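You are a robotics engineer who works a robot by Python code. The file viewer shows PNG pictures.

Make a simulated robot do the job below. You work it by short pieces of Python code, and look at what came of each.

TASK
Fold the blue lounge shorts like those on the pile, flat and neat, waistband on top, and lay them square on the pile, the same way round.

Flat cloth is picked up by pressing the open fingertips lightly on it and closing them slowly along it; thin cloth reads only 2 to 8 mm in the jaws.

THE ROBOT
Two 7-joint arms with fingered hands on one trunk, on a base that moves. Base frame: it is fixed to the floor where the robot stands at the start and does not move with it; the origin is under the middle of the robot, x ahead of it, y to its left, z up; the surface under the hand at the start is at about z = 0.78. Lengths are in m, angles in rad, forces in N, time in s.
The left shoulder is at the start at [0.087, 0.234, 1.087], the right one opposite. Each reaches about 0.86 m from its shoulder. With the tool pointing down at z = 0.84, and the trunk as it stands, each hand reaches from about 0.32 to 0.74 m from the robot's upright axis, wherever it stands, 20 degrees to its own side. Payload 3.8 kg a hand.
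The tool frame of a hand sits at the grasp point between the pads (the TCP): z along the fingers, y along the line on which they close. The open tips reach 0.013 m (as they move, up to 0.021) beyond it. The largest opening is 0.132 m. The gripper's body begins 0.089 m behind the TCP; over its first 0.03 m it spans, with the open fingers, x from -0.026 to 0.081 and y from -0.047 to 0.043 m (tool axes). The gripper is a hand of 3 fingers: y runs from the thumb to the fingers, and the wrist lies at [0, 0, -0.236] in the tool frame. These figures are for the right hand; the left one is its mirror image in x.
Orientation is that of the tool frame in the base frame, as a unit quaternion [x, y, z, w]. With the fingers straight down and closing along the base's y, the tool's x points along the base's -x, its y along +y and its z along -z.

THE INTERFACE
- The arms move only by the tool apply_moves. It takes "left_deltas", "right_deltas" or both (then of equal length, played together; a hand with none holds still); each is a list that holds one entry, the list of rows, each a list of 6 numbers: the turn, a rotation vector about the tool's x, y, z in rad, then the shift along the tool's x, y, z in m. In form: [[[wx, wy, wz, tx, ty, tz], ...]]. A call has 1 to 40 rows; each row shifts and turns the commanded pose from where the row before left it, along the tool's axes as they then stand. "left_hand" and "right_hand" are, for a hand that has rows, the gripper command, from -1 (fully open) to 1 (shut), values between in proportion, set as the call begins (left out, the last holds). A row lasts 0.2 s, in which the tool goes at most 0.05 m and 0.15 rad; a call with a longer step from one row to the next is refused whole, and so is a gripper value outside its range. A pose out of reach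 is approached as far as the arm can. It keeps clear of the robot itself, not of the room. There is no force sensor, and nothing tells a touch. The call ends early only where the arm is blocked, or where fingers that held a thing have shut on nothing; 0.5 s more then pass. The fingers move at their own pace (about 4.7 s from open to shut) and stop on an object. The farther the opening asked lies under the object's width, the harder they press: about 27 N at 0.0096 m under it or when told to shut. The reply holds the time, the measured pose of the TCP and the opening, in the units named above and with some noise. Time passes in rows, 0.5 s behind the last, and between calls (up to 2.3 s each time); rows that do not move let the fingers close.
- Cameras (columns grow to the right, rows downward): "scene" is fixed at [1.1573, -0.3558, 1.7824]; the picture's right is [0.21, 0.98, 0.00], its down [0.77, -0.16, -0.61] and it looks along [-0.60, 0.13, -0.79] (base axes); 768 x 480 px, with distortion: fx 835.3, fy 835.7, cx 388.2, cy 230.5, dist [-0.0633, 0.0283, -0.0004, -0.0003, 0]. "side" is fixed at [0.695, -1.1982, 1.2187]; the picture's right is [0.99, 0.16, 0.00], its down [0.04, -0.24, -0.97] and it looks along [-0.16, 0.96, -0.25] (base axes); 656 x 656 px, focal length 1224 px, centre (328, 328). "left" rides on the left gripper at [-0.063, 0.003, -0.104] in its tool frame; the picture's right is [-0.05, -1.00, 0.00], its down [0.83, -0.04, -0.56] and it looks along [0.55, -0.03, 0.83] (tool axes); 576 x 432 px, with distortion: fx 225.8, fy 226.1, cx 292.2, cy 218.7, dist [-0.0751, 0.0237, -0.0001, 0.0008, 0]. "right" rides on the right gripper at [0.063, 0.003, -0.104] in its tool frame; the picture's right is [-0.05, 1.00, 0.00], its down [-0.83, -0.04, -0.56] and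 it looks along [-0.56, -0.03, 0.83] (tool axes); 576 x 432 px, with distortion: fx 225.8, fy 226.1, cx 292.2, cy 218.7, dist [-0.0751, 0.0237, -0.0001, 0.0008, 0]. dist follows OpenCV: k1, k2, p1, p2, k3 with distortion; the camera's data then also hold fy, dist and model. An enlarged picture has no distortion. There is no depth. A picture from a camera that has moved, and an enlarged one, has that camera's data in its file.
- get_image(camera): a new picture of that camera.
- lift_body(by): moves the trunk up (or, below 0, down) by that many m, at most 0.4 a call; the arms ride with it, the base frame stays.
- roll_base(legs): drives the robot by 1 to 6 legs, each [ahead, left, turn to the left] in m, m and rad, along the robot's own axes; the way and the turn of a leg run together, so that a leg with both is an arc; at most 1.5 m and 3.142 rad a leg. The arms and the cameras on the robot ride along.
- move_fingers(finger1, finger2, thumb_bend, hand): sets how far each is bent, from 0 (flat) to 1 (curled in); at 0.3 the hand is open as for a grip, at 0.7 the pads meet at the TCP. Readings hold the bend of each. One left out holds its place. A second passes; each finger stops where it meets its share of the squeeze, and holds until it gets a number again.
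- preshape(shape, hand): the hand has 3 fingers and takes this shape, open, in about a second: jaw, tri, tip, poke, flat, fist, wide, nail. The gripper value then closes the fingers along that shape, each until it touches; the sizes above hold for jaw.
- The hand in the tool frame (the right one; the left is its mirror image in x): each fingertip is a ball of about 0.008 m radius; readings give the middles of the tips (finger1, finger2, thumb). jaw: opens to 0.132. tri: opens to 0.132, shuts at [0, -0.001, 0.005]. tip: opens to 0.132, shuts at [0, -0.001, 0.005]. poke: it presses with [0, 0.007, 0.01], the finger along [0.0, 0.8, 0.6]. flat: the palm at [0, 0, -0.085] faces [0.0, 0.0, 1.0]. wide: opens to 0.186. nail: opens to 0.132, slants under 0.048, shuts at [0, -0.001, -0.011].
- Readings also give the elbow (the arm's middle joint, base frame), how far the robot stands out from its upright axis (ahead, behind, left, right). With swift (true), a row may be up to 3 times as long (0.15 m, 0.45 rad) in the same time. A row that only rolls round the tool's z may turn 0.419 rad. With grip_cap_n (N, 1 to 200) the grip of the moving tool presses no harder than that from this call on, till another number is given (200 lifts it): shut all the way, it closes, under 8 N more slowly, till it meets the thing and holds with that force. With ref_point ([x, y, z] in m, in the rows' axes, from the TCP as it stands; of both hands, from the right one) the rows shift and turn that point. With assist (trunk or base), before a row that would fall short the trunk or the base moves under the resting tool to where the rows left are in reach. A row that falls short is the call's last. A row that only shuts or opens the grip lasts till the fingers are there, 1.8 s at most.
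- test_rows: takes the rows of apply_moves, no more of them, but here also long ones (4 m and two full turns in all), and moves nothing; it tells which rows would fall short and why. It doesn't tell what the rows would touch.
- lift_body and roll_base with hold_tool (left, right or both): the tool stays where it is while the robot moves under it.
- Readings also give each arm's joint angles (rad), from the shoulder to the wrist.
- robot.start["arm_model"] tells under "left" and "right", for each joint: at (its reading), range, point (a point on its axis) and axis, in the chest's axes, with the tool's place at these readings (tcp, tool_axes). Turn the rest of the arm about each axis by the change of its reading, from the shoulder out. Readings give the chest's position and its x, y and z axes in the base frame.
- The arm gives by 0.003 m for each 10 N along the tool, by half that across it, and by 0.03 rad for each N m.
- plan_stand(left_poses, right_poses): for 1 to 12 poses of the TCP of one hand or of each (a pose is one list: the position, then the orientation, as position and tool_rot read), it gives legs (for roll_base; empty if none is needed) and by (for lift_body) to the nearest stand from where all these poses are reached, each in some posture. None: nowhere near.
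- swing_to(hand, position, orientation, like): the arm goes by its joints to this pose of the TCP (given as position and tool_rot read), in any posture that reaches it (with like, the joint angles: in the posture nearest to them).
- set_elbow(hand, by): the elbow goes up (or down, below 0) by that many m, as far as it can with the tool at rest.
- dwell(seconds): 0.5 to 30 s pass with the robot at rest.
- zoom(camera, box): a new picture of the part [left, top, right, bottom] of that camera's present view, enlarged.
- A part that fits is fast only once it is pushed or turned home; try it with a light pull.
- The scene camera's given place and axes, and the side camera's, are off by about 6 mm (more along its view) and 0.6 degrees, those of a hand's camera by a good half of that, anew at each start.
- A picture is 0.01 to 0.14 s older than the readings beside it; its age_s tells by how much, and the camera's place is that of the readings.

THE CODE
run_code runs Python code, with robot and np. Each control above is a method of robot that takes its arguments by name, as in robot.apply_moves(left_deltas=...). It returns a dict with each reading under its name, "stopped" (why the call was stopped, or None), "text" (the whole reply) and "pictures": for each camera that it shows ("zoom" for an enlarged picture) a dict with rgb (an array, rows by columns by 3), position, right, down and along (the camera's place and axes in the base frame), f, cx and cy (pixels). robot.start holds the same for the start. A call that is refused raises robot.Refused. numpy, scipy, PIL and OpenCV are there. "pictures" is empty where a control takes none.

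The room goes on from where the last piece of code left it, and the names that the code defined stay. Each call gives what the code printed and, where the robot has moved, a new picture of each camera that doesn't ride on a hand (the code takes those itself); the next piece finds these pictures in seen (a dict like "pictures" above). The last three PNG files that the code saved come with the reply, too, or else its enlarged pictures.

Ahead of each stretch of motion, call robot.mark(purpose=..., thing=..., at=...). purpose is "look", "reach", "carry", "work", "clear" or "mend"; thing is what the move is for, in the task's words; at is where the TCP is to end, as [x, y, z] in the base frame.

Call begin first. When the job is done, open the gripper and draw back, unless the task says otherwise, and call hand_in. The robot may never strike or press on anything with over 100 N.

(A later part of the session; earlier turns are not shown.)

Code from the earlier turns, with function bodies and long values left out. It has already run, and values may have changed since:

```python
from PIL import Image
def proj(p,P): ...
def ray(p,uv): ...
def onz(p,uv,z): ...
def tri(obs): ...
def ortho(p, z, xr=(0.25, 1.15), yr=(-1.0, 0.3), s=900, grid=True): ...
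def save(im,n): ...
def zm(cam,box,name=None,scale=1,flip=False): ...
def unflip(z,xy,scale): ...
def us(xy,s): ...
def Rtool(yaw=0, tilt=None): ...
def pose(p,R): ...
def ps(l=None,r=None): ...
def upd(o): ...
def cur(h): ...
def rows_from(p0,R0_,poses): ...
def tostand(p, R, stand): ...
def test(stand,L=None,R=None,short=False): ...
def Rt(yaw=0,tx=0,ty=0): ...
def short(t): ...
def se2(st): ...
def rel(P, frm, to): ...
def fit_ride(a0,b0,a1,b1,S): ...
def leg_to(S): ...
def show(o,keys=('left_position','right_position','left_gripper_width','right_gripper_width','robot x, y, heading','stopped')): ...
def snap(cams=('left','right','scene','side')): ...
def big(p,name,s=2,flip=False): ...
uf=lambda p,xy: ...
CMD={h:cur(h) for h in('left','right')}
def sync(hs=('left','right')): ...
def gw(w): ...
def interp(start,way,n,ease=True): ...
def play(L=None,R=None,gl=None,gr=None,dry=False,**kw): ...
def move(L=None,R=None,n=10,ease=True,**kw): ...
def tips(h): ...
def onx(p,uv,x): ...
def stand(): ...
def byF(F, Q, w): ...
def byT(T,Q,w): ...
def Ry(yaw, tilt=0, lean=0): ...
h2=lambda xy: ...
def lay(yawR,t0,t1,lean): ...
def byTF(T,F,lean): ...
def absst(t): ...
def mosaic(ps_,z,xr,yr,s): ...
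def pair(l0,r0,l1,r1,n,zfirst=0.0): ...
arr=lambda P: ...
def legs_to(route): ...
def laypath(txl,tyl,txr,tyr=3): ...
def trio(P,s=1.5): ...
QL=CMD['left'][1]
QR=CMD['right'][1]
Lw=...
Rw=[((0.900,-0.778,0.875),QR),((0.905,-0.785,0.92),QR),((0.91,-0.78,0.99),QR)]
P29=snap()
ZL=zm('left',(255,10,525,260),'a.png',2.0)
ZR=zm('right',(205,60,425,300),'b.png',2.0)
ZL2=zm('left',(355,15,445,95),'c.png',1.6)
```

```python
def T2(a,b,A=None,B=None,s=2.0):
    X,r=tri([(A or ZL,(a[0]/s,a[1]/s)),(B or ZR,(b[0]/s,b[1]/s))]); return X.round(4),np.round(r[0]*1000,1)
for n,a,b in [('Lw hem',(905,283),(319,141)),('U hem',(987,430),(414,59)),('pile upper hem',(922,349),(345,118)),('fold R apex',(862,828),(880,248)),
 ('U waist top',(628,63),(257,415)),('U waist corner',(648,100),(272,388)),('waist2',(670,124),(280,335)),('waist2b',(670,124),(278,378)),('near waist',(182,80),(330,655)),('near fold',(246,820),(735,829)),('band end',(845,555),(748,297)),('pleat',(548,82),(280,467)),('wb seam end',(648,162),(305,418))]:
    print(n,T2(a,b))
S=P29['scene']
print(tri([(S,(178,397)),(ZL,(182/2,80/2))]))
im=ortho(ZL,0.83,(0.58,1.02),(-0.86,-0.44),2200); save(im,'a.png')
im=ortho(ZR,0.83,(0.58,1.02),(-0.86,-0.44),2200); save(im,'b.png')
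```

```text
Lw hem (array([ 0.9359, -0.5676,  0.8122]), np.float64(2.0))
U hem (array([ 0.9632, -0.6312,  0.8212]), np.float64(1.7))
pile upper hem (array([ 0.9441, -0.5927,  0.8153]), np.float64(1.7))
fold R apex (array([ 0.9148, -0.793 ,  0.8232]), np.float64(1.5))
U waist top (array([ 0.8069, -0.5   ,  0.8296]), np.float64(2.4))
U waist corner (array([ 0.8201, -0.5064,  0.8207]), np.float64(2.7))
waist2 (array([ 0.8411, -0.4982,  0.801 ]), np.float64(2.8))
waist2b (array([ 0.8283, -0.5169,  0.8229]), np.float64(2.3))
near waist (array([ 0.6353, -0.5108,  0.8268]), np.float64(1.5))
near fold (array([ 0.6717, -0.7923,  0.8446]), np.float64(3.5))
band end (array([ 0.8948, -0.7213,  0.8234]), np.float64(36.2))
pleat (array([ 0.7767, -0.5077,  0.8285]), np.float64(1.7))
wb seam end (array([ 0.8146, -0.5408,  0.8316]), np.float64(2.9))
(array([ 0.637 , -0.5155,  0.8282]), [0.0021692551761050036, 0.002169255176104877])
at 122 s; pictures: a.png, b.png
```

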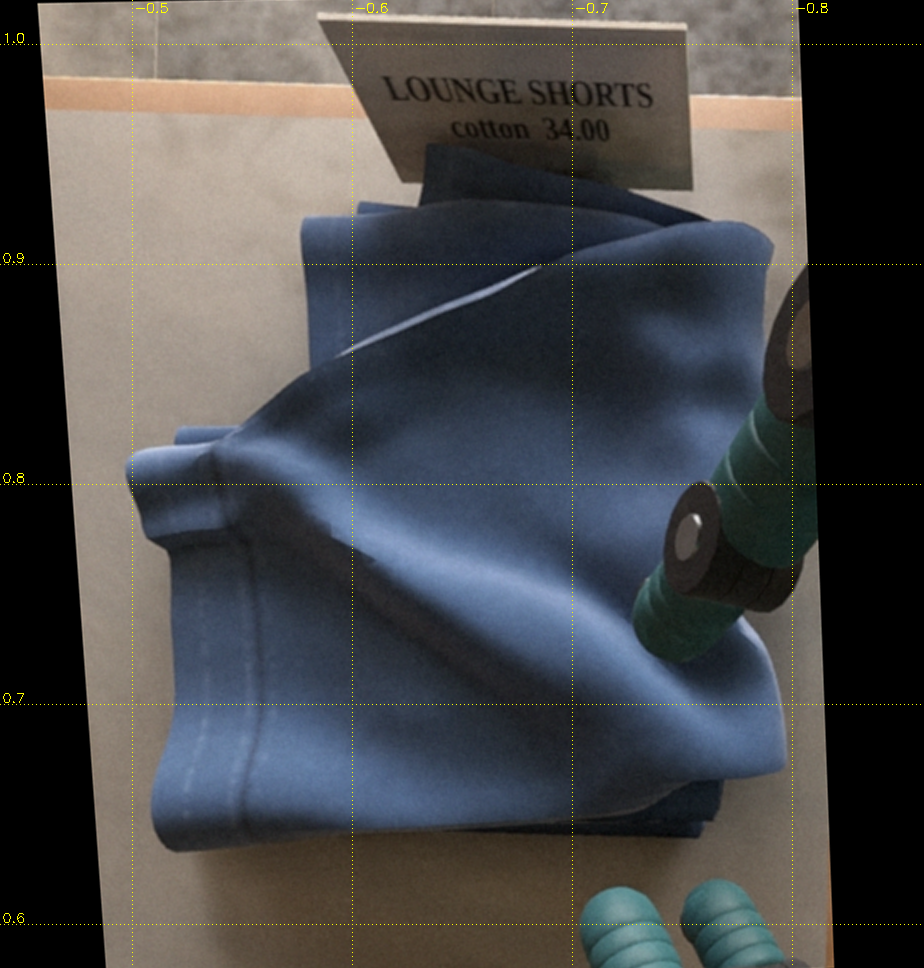

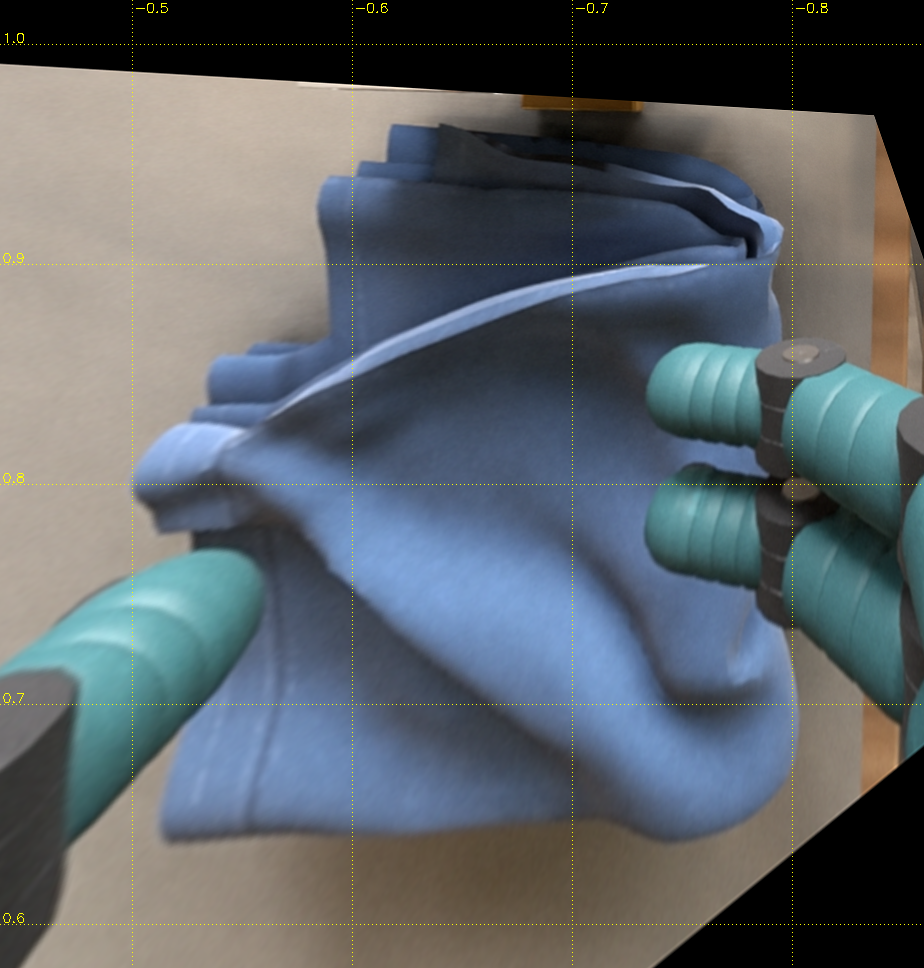

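```python
def ontool(h,p,uv,x):
    P,Q=cur(h); o=Q.inv().apply(p['position']-P); d=Q.inv().apply(ray(p,uv)); return (o+d*(x-o[0])/d[0]).round(4)
p=P29['right']
print('f1 distal',ontool('right',p,(875/2.2,400/2.2),0.022),'mid',ontool('right',p,(1020/2.2,490/2.2),0.024),'tip',ontool('right',p,(775/2.2,402/2.2),0.0115))
print('thumb distal',ontool('right',p,(457/2.2,472/2.2),0.010),'mid',ontool('right',p,(297/2.2,578/2.2),0.012))
for Q in (Rt(90,0,-10),Rt(90,0,-20),Rt(90,15,-15)):
    move([((0.745,-0.755,0.90),Q),((0.745,-0.755,0.845),Q),((0.68,-0.755,0.845),Q)],None,n=15,dry=True)
for Q in (Rt(180,15,0),Rt(180,10,0),Rt(215,10,8),Rt(200,12,4)):
    move(None,[((0.865,-0.705,0.90),Q),((0.865,-0.705,0.845),Q),((0.885,-0.73,0.845),Q)],n=15,dry=True)
```

```text
f1 distal [ 0.022   0.0463 -0.0165] mid [ 0.024   0.0526 -0.0506] tip [0.0115 0.033  0.0067]
thumb distal [ 0.01   -0.0387 -0.0166] mid [ 0.012  -0.054  -0.0495]
every row is in reach
every row is in reach
every row is in reach
every row is in reach
every row is in reach
every row is in reach
every row is in reach
at 122 s; pictures: scene, side
```

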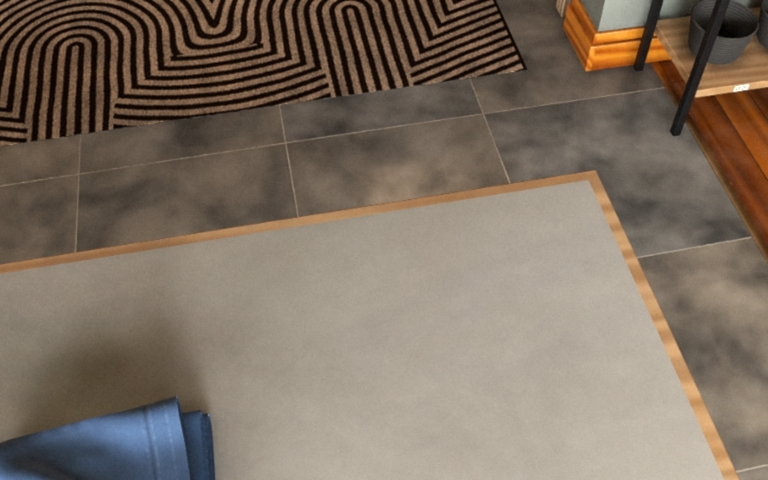

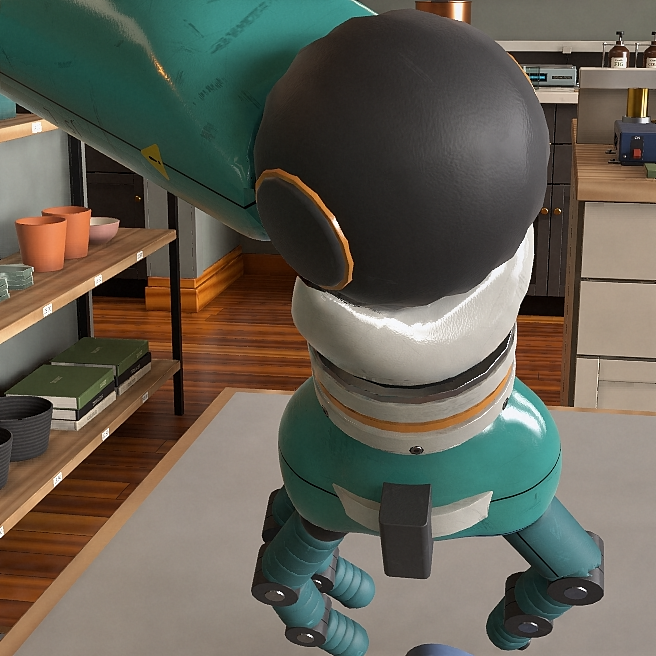

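```python
QL=Rt(90,0,-20); QR=Rt(180,28,0); w=0.045
FL=np.array([0.722,-0.757,0.838]); FR=np.array([0.845,-0.665,0.834])
Lw=[byF(FL+[0.004,0,0.05],QL,w),byF(FL,QL,w)]
Rw=[byF(FR+[0,0,0.05],QR,w),byF(FR,QR,w)]
if move(Lw,Rw,n=13,dry=True):
    robot.mark(purpose='work',thing='smooth the blue lounge shorts flat',at=list(Lw[-1][0]))
    move(Lw,Rw,n=13)
    print(tips('left'),tips('right'))
P30=snap(('left','right'))
big(P30['left'],'a.png',2.0); big(P30['right'],'b.png',2.0)
```

```text
every row is in reach
left [ 0.7501 -0.7572  0.8539] err [ 1.1495 -0.2     0.7699] rot [-0.  -0.   0.1] w 0.0442 [[-0.0115, 0.0293, 0.0052], [0.0122, 0.029, 0.0051], [0.0001, -0.0327, 0.0041]]
right [ 0.8444 -0.6408  0.8529] err [-0.6    -0.3825  0.1664] rot [-0.2  0.1  0.1] w 0.0452 [[0.0114, 0.0291, 0.0044], [-0.0121, 0.0309, 0.005], [0.0008, -0.0322, 0.0039]]
[[ 0.7243 -0.7457  0.839 ]
 [ 0.7246 -0.7694  0.8392]
 [ 0.7822 -0.7573  0.8612]] [[ 0.8558 -0.6645  0.8354]
 [ 0.8323 -0.6658  0.8341]
 [ 0.8451 -0.6105  0.8644]]
at 125 s; pictures: scene, side, a.png, b.png
```

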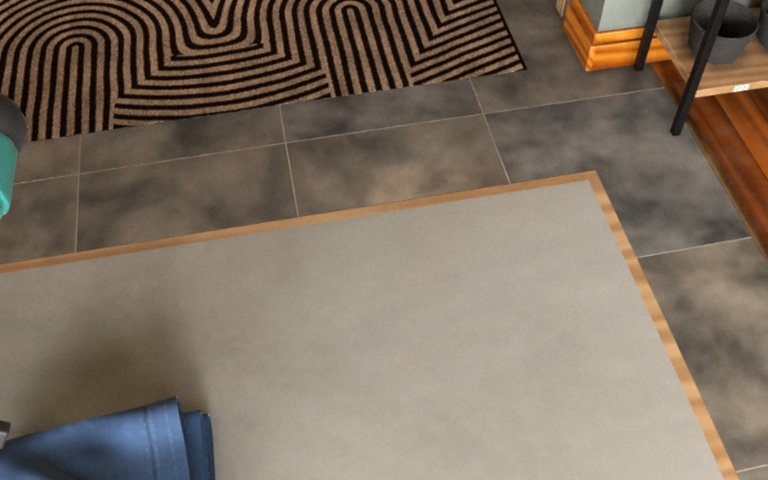

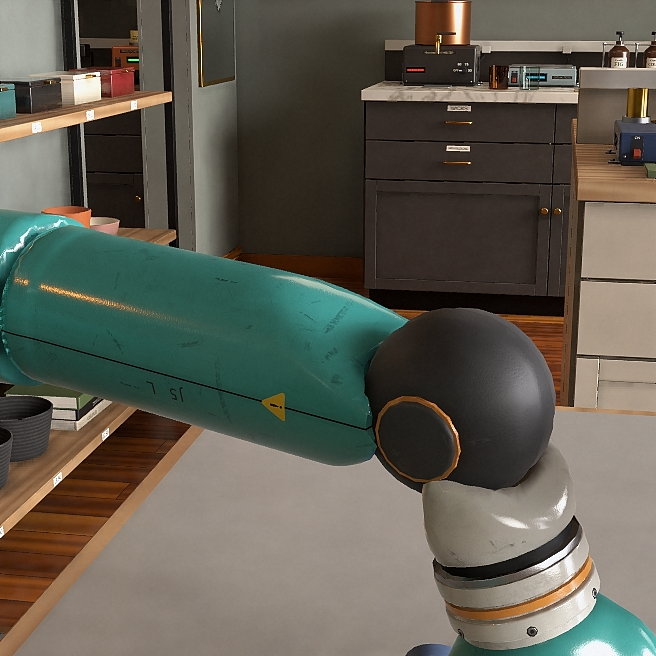

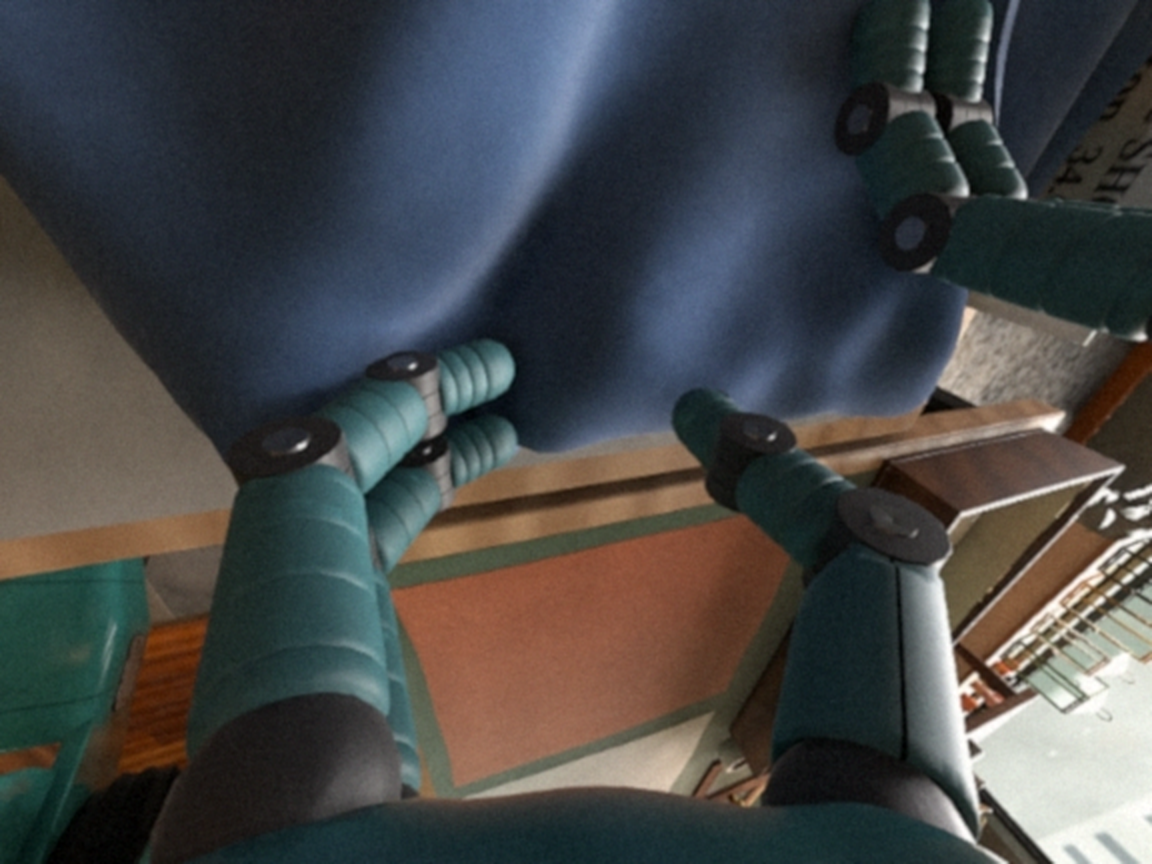

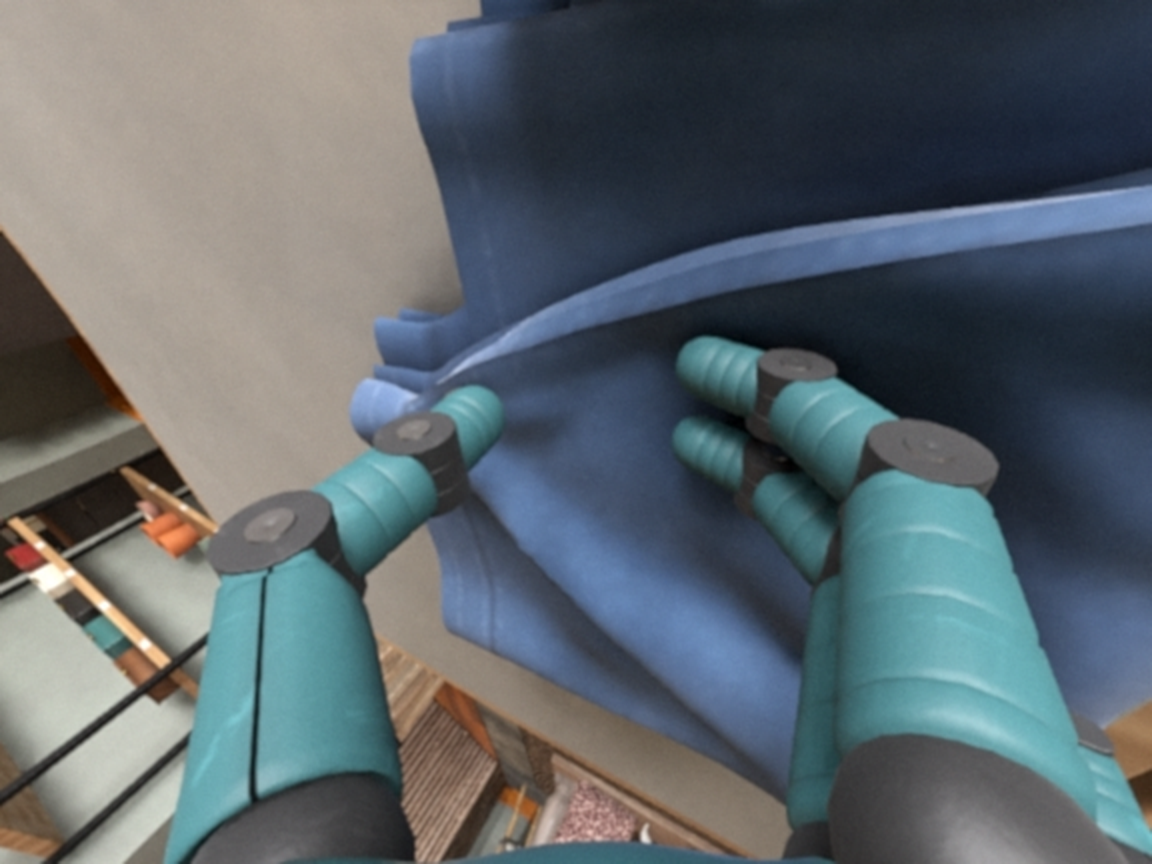

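```python
FR[2]=0.8285; FL[2]=0.8365
move([byF(FL,QL,w)],[byF(FR,QR,w)],n=2)
print(tips('left'),tips('right'))
```

```text
left [ 0.7498 -0.7572  0.8533] err [ 0.8495 -0.2     1.6699] rot [-0.  -0.   0.2] w 0.0432 [[-0.0116, 0.0293, 0.0043], [0.0122, 0.029, 0.0051], [0.0001, -0.0327, 0.0041]]
right [ 0.8448 -0.6411  0.8486] err [-0.2    -0.6825  1.3664] rot [-0.2 -0.   0.1] w 0.0445 [[0.0121, 0.0295, 0.005], [-0.0119, 0.0297, 0.0049], [0.0008, -0.0322, 0.0039]]
[[ 0.7237 -0.7457  0.8392]
 [ 0.7244 -0.7695  0.8386]
 [ 0.7819 -0.7572  0.8606]] [[ 0.857  -0.6649  0.8304]
 [ 0.833  -0.6651  0.8304]
 [ 0.8455 -0.6108  0.8602]]
at 126 s; pictures: scene, side
```

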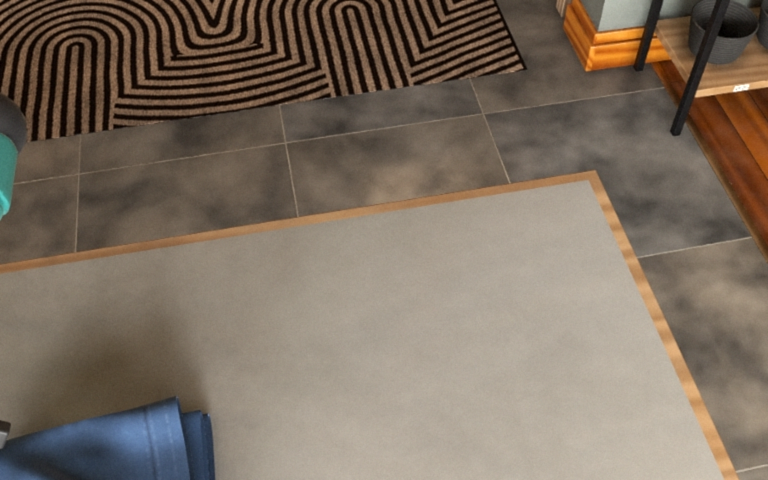

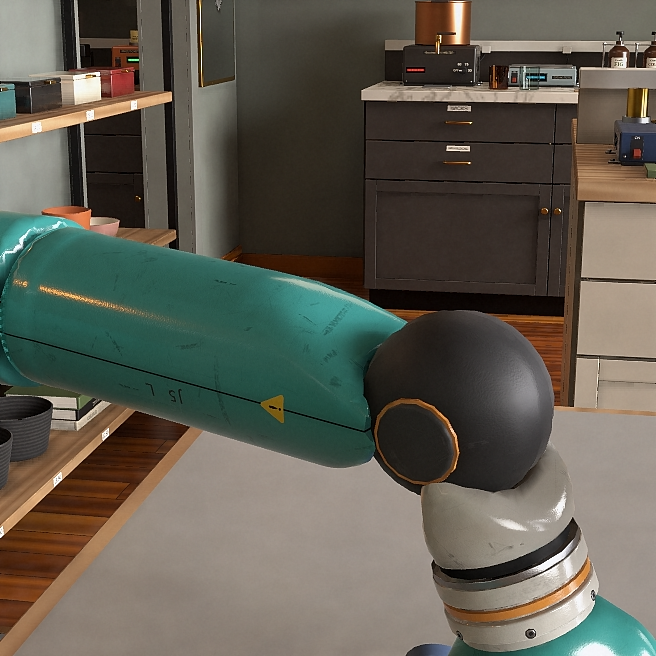

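```python
P31=snap(('left','right'))
FR2=FR+[0.015,-0.009,0.0007]
move(None,[byF(FR2,QR,w)],n=4)
P32=snap(('left','right'))
im=np.concatenate([np.concatenate([P['left']['rgb'],P['right']['rgb']],1) for P in (P31,P32)],0)
Image.fromarray(im).resize((int(im.shape[1]*1.4),int(im.shape[0]*1.4)),Image.LANCZOS).save('c.png')
```

```text
left [ 0.7502 -0.7576  0.8533] err [ 1.2495 -0.6     1.6699] rot [ 0.1 -0.   0.1] w 0.0452 [[-0.0121, 0.0306, 0.0046], [0.0116, 0.0308, 0.0046], [0.0001, -0.0327, 0.0041]]
right [ 0.8583 -0.6487  0.8493] err [-1.7     0.7175  1.3664] rot [-0.2  0.3  0.1] w 0.0456 [[0.0121, 0.0302, 0.0047], [-0.0121, 0.03, 0.0044], [0.0008, -0.0322, 0.0039]]
at 127 s; pictures: scene, side, c.png
```

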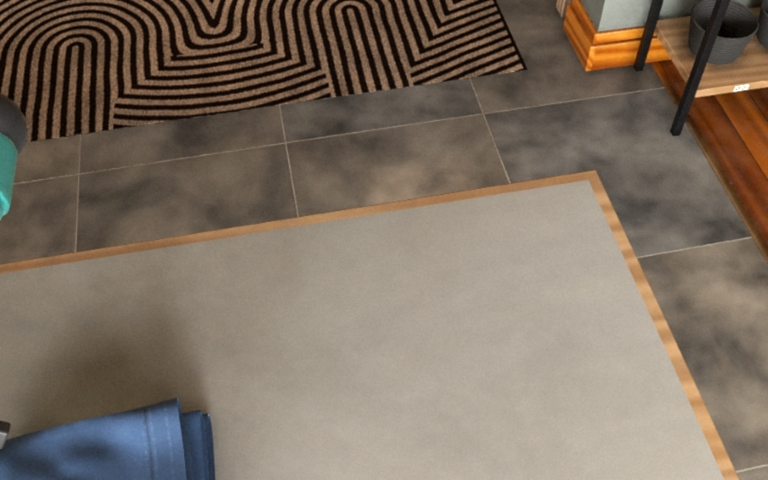

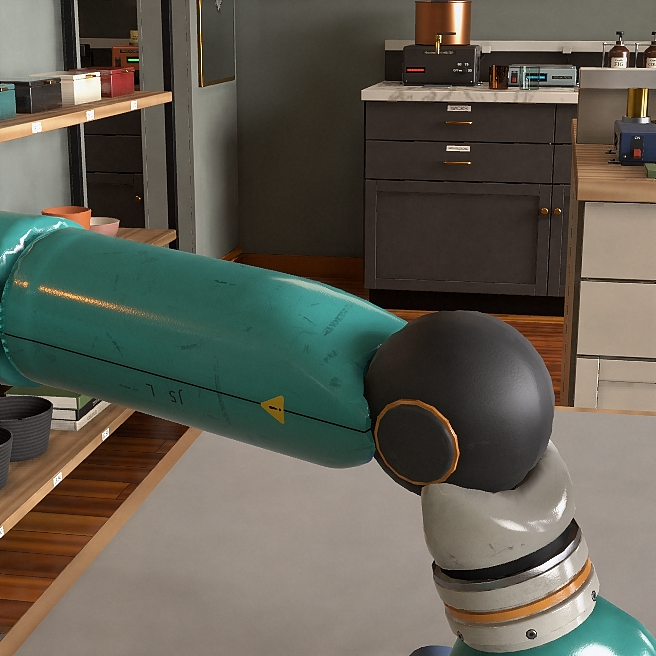

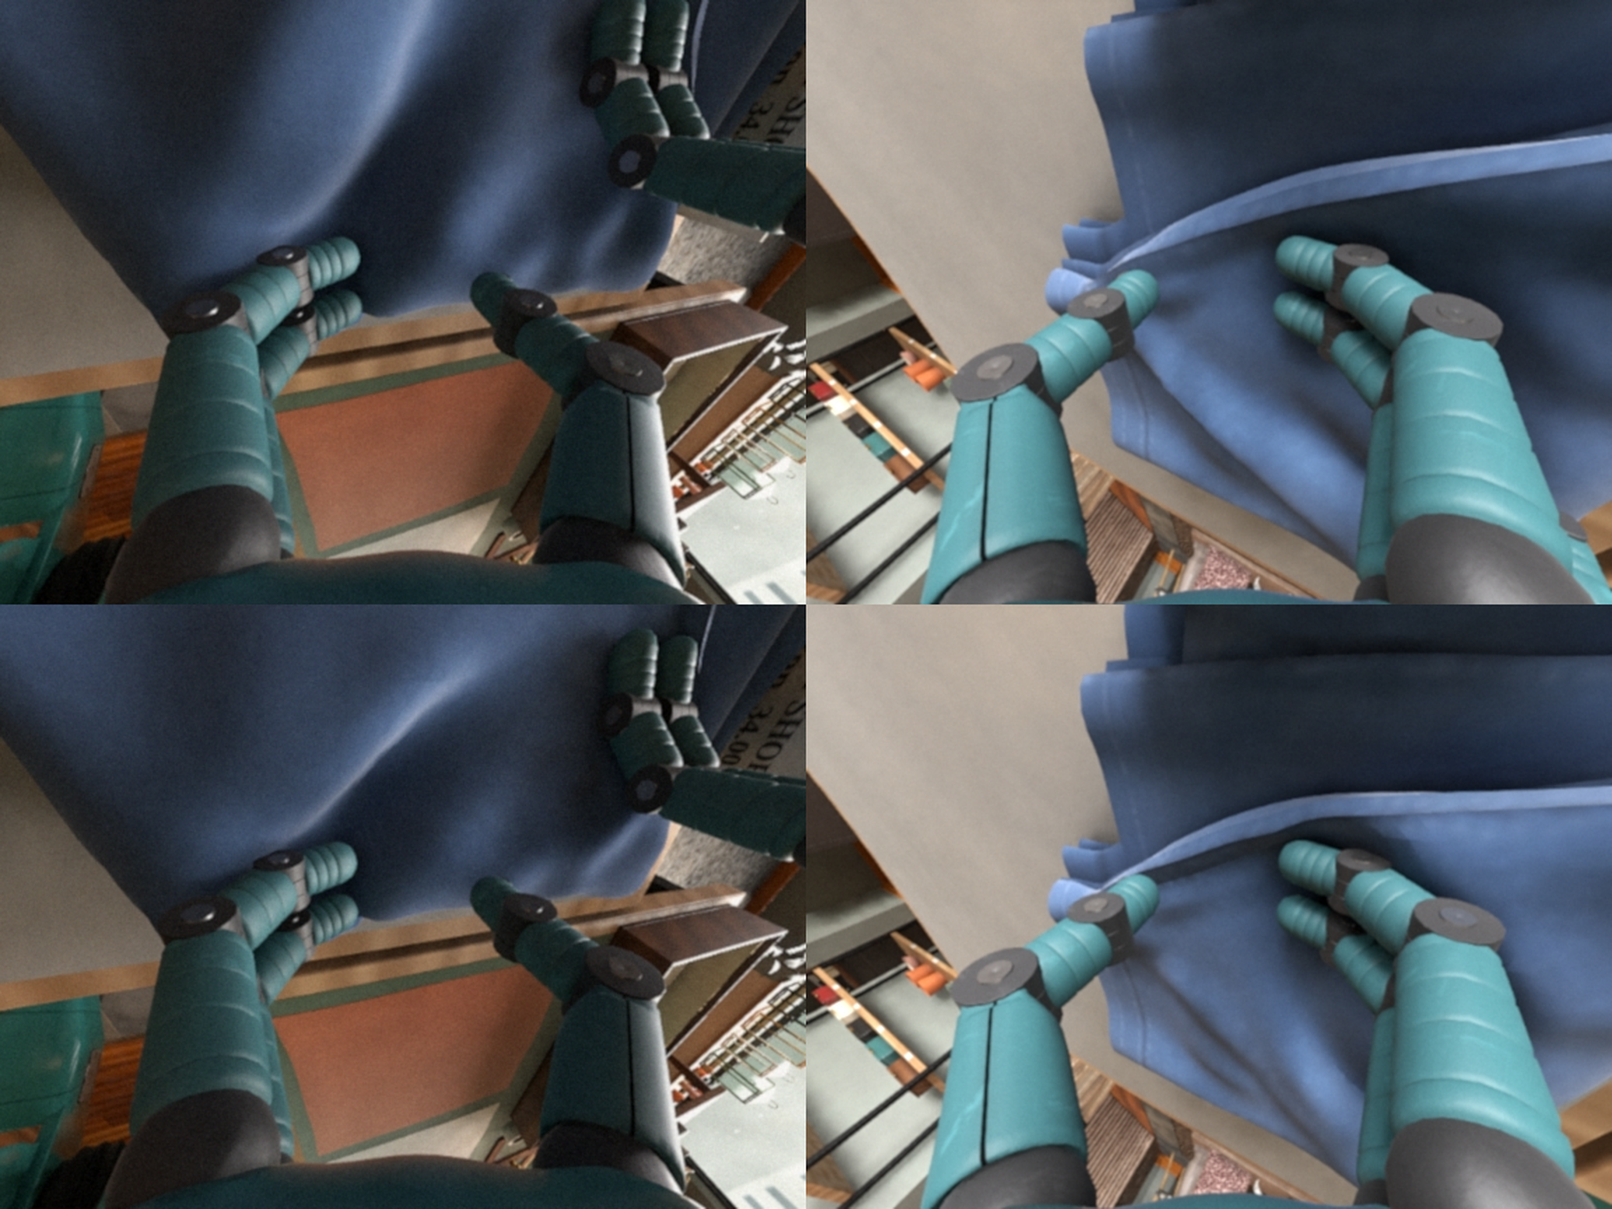

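```python
FR3=FR2+[-0.0005,0,-0.0018]
FL2=np.array([0.696,-0.766,0.8385])
play([byF(FL+[0,0,0.002],QL,w)]+interp(byF(FL+[0,0,0.002],QL,w),[byF(FL2,QL,w)],4,False),[byF(FR3,QR,w)]*5)
print(tips('left'),tips('right'))
P33=snap(('left','right'))
big(P33['left'],'a.png',2.0); big(P33['right'],'b.png',2.0)
```

```text
left [ 0.7243 -0.7654  0.8541] err [1.3495 0.6    0.4699] rot [ 0.1 -0.   0.1] w 0.0439 [[-0.0118, 0.0307, 0.0049], [0.0116, 0.0308, 0.0046], [0.0001, -0.0327, 0.0041]]
right [ 0.858  -0.649   0.8492] err [-1.5     0.4175  3.0664] rot [-0.1  0.2  0.2] w 0.0442 [[0.0129, 0.029, 0.0064], [-0.0121, 0.03, 0.0044], [0.0008, -0.0322, 0.0039]]
[[ 0.6971 -0.7536  0.839 ]
 [ 0.697  -0.777   0.8392]
 [ 0.7564 -0.7655  0.8614]] [[ 0.8709 -0.6716  0.8299]
 [ 0.8459 -0.6735  0.8313]
 [ 0.8588 -0.6187  0.8608]]
at 129 s; pictures: scene, side, a.png, b.png
```

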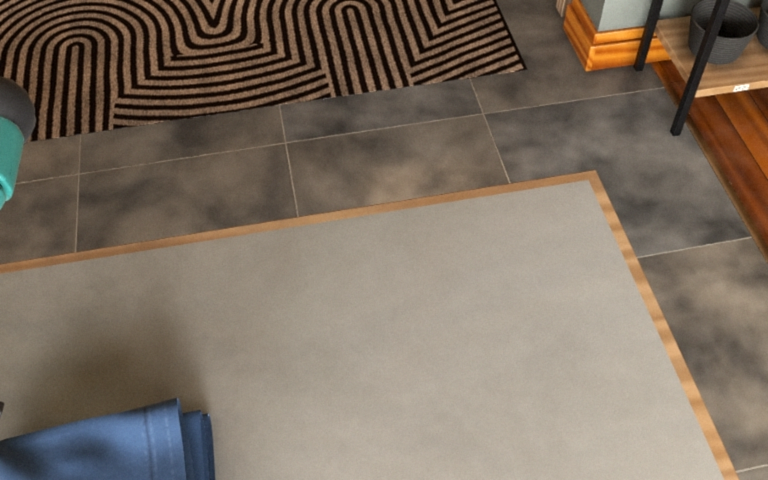

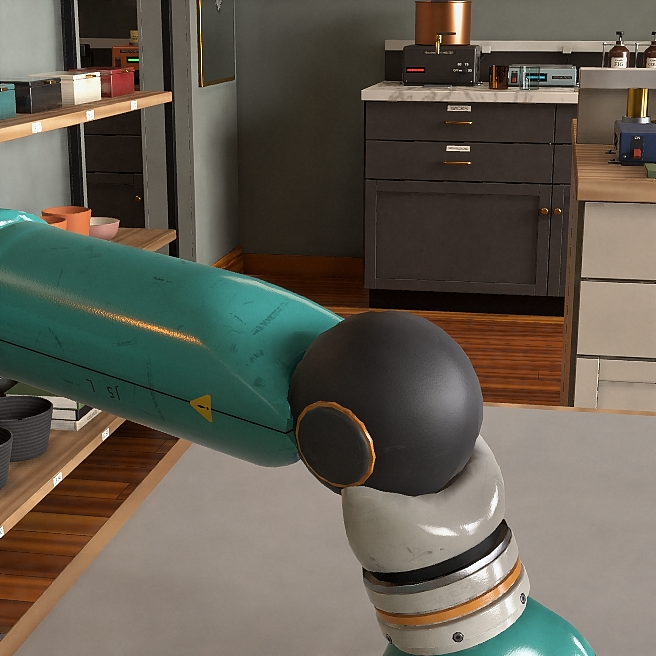

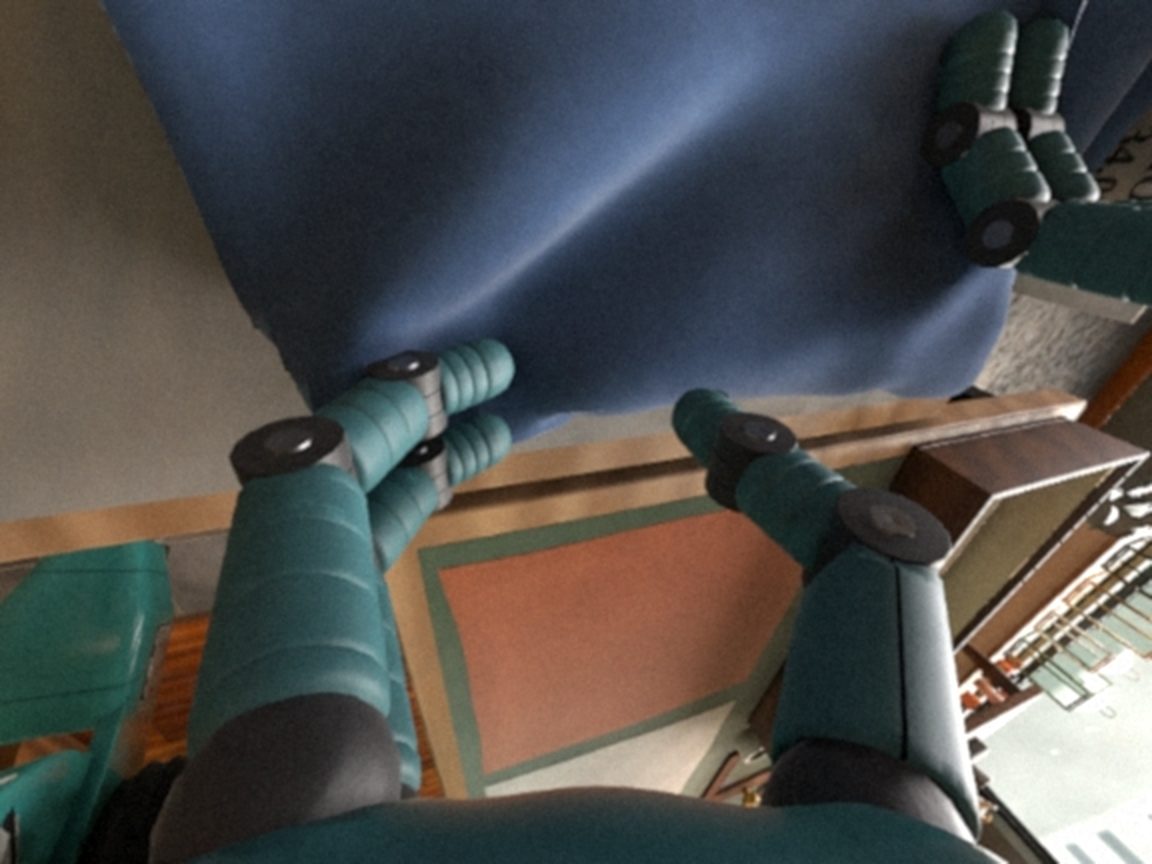

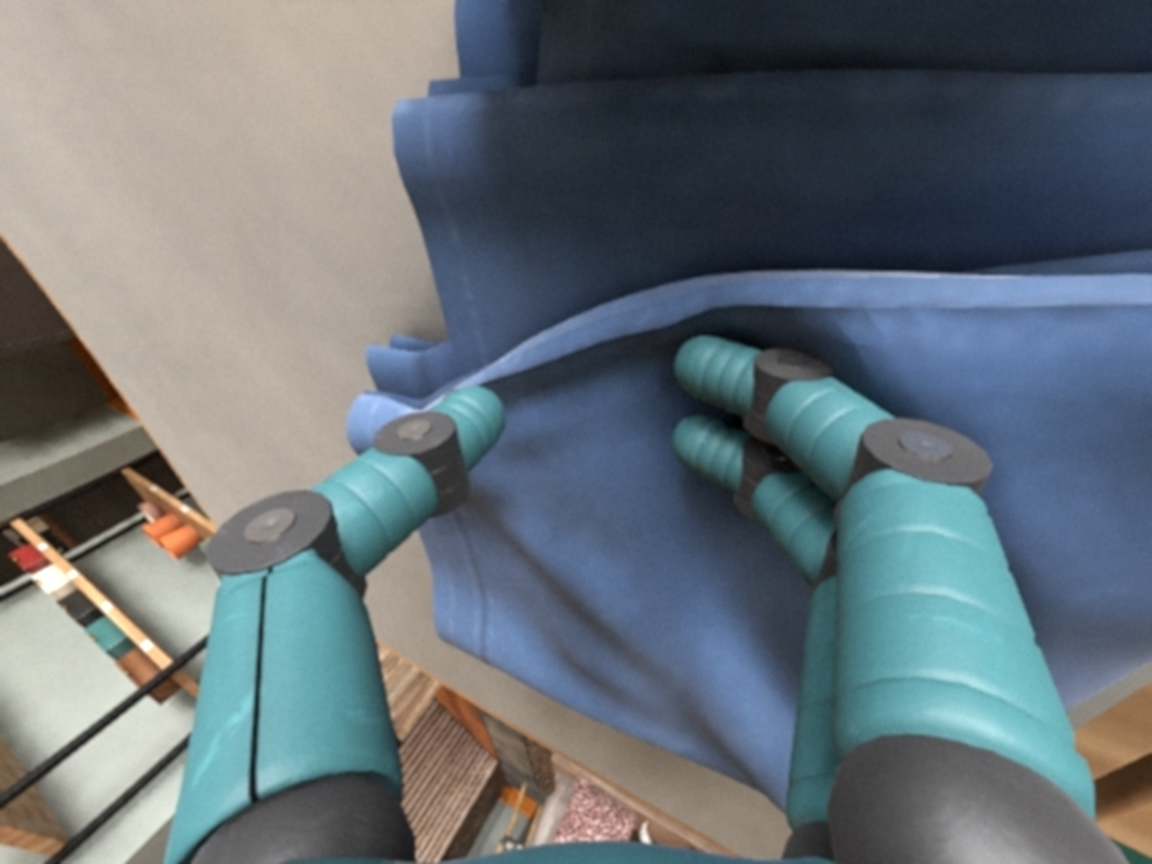

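```python
Lw=[byF([0.672,-0.768,0.837],QL,w),byF([0.652,-0.768,0.836],QL,w)]
P1=interp(CMD['left'],Lw,7,False)
P2=interp(Lw[-1],[byF([0.635,-0.765,0.86],QL,w),((0.66,-0.74,0.95),Rt(90,20,-15))],8)
if play(P1+P2,None,dry=True):
    play(P1+P2,None)
P34=snap(('left','right'))
big(P34['left'],'a.png',2.2); big(P34['right'],'b.png',2.0)
```

```text
every row is in reach
left [ 0.6601 -0.7393  0.9504] err [0.1 0.7 0.4] rot [-0.1 -0.1 -0.1] w 0.0442 [[-0.0122, 0.0302, 0.0057], [0.0122, 0.0314, 0.0056], [0.0001, -0.0327, 0.0041]]
right [ 0.8583 -0.6486  0.8492] err [-1.2     0.8175  3.0664] rot [-0.2  0.2  0.2] w 0.0449 [[0.0129, 0.029, 0.0064], [-0.0127, 0.031, 0.0052], [0.0008, -0.0322, 0.0039]]
at 132 s; pictures: scene, side, a.png, b.png
```

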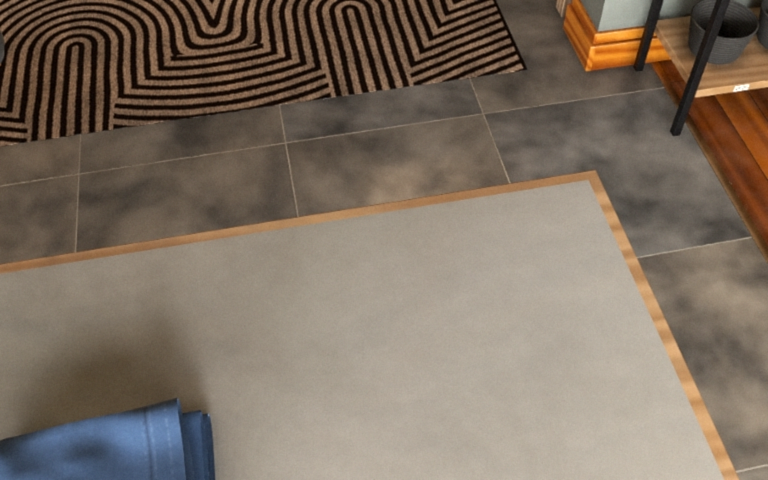

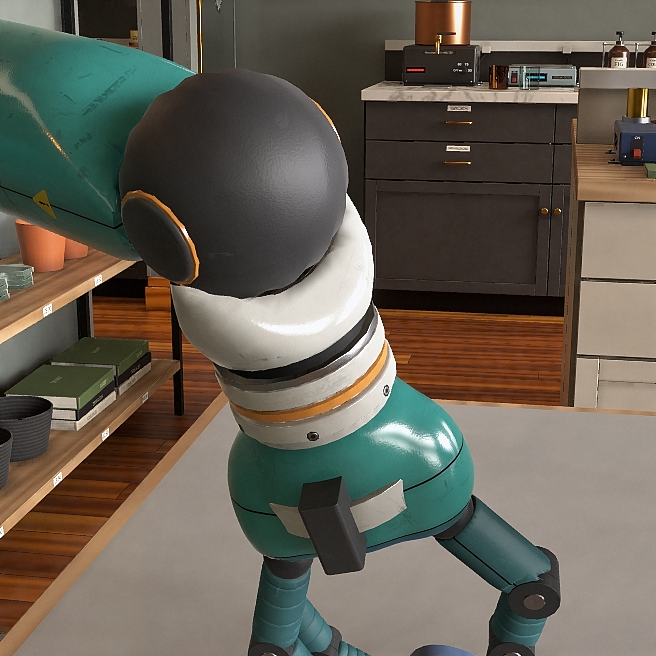

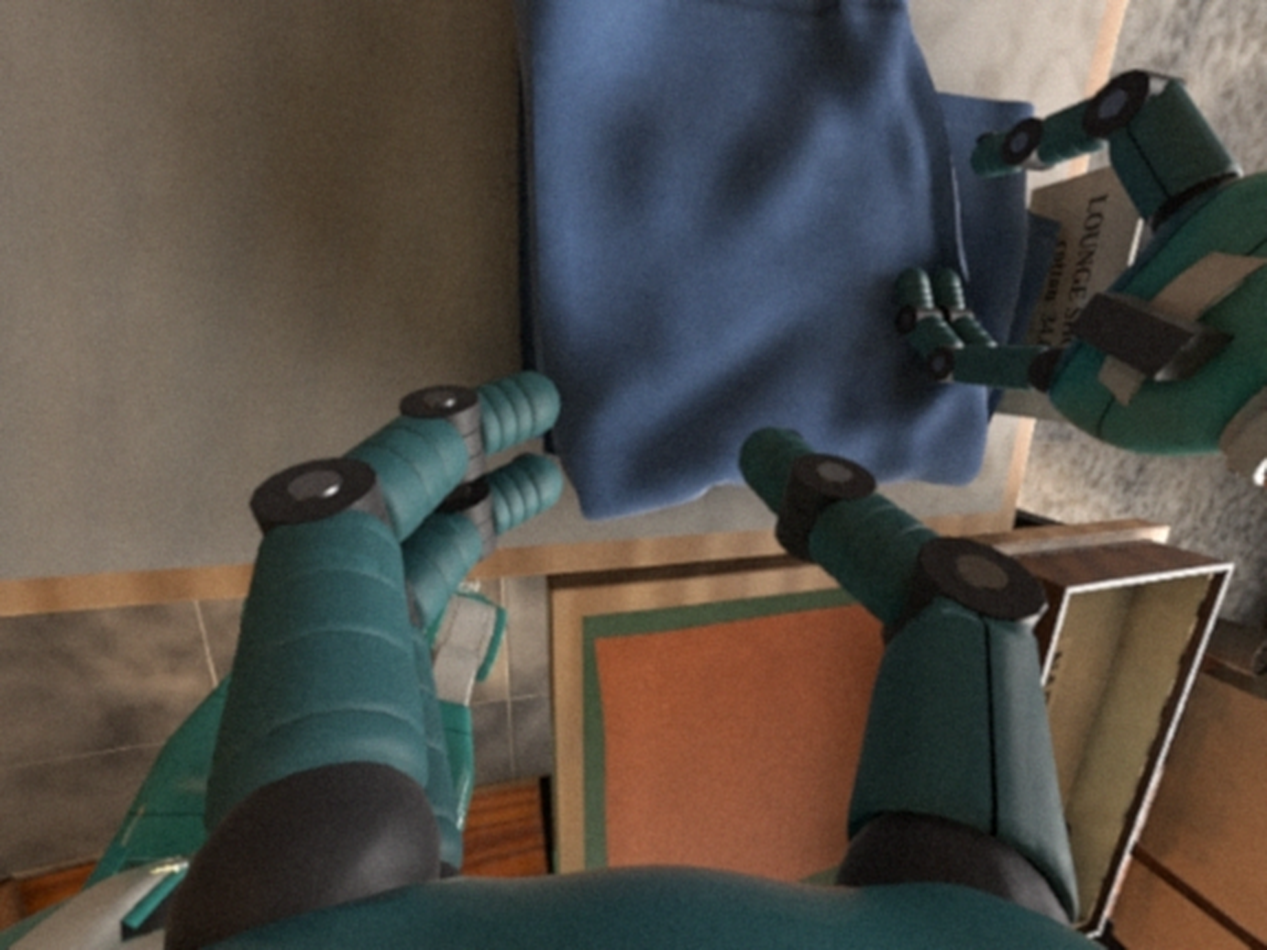

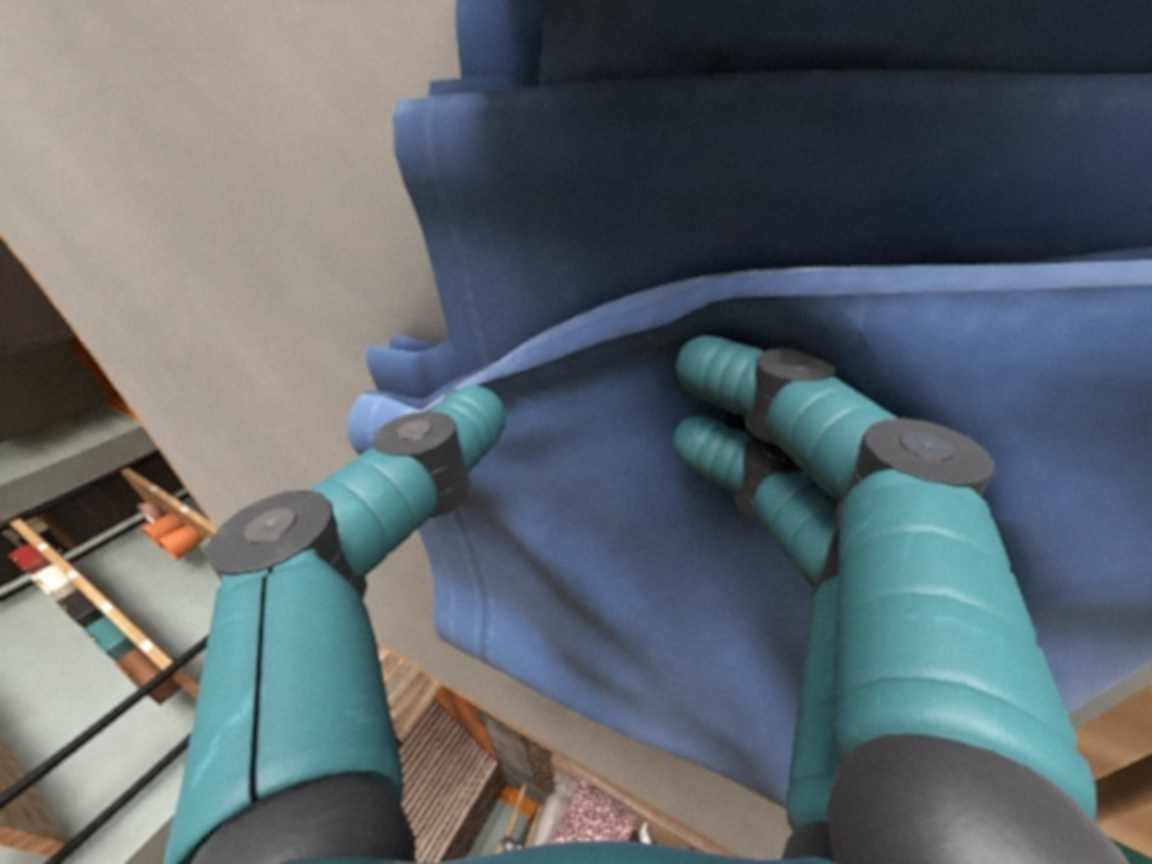

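```python
QL2=Rt(90,5,-20)
Lw=[((0.68,-0.64,0.95),Rt(90,12,-18)),((0.70,-0.52,0.92),QL2)]
Rw=[byF(FR3+[0,0,0.035],QR,w),byF([0.85,-0.63,0.89],QR,w),byF([0.84,-0.58,0.90],QR,w)]
ok=move(Lw,Rw,n=12,dry=True)
if ok:
    robot.mark(purpose='reach',thing='waistband of the blue lounge shorts',at=[0.70,-0.52,0.92])
    move(Lw,Rw,n=12)
P35=snap(('left','right'))
big(P35['left'],'a.png',2.2); big(P35['right'],'b.png',2.2)
```

```text
every row is in reach
left [ 0.7012 -0.5198  0.9197] err [ 1.2  0.2 -0.3] rot [ 0.  -0.   0.1] w 0.0442 [[-0.0122, 0.0302, 0.0057], [0.0122, 0.0314, 0.0056], [0.0001, -0.0327, 0.0041]]
right [ 0.8401 -0.556   0.9193] err [ 0.1    -0.5825  0.5664] rot [0.  0.2 0.2] w 0.0456 [[0.0119, 0.0303, 0.006], [-0.0127, 0.031, 0.0052], [0.0008, -0.0322, 0.0039]]
at 135 s; pictures: scene, side, a.png, b.png
```

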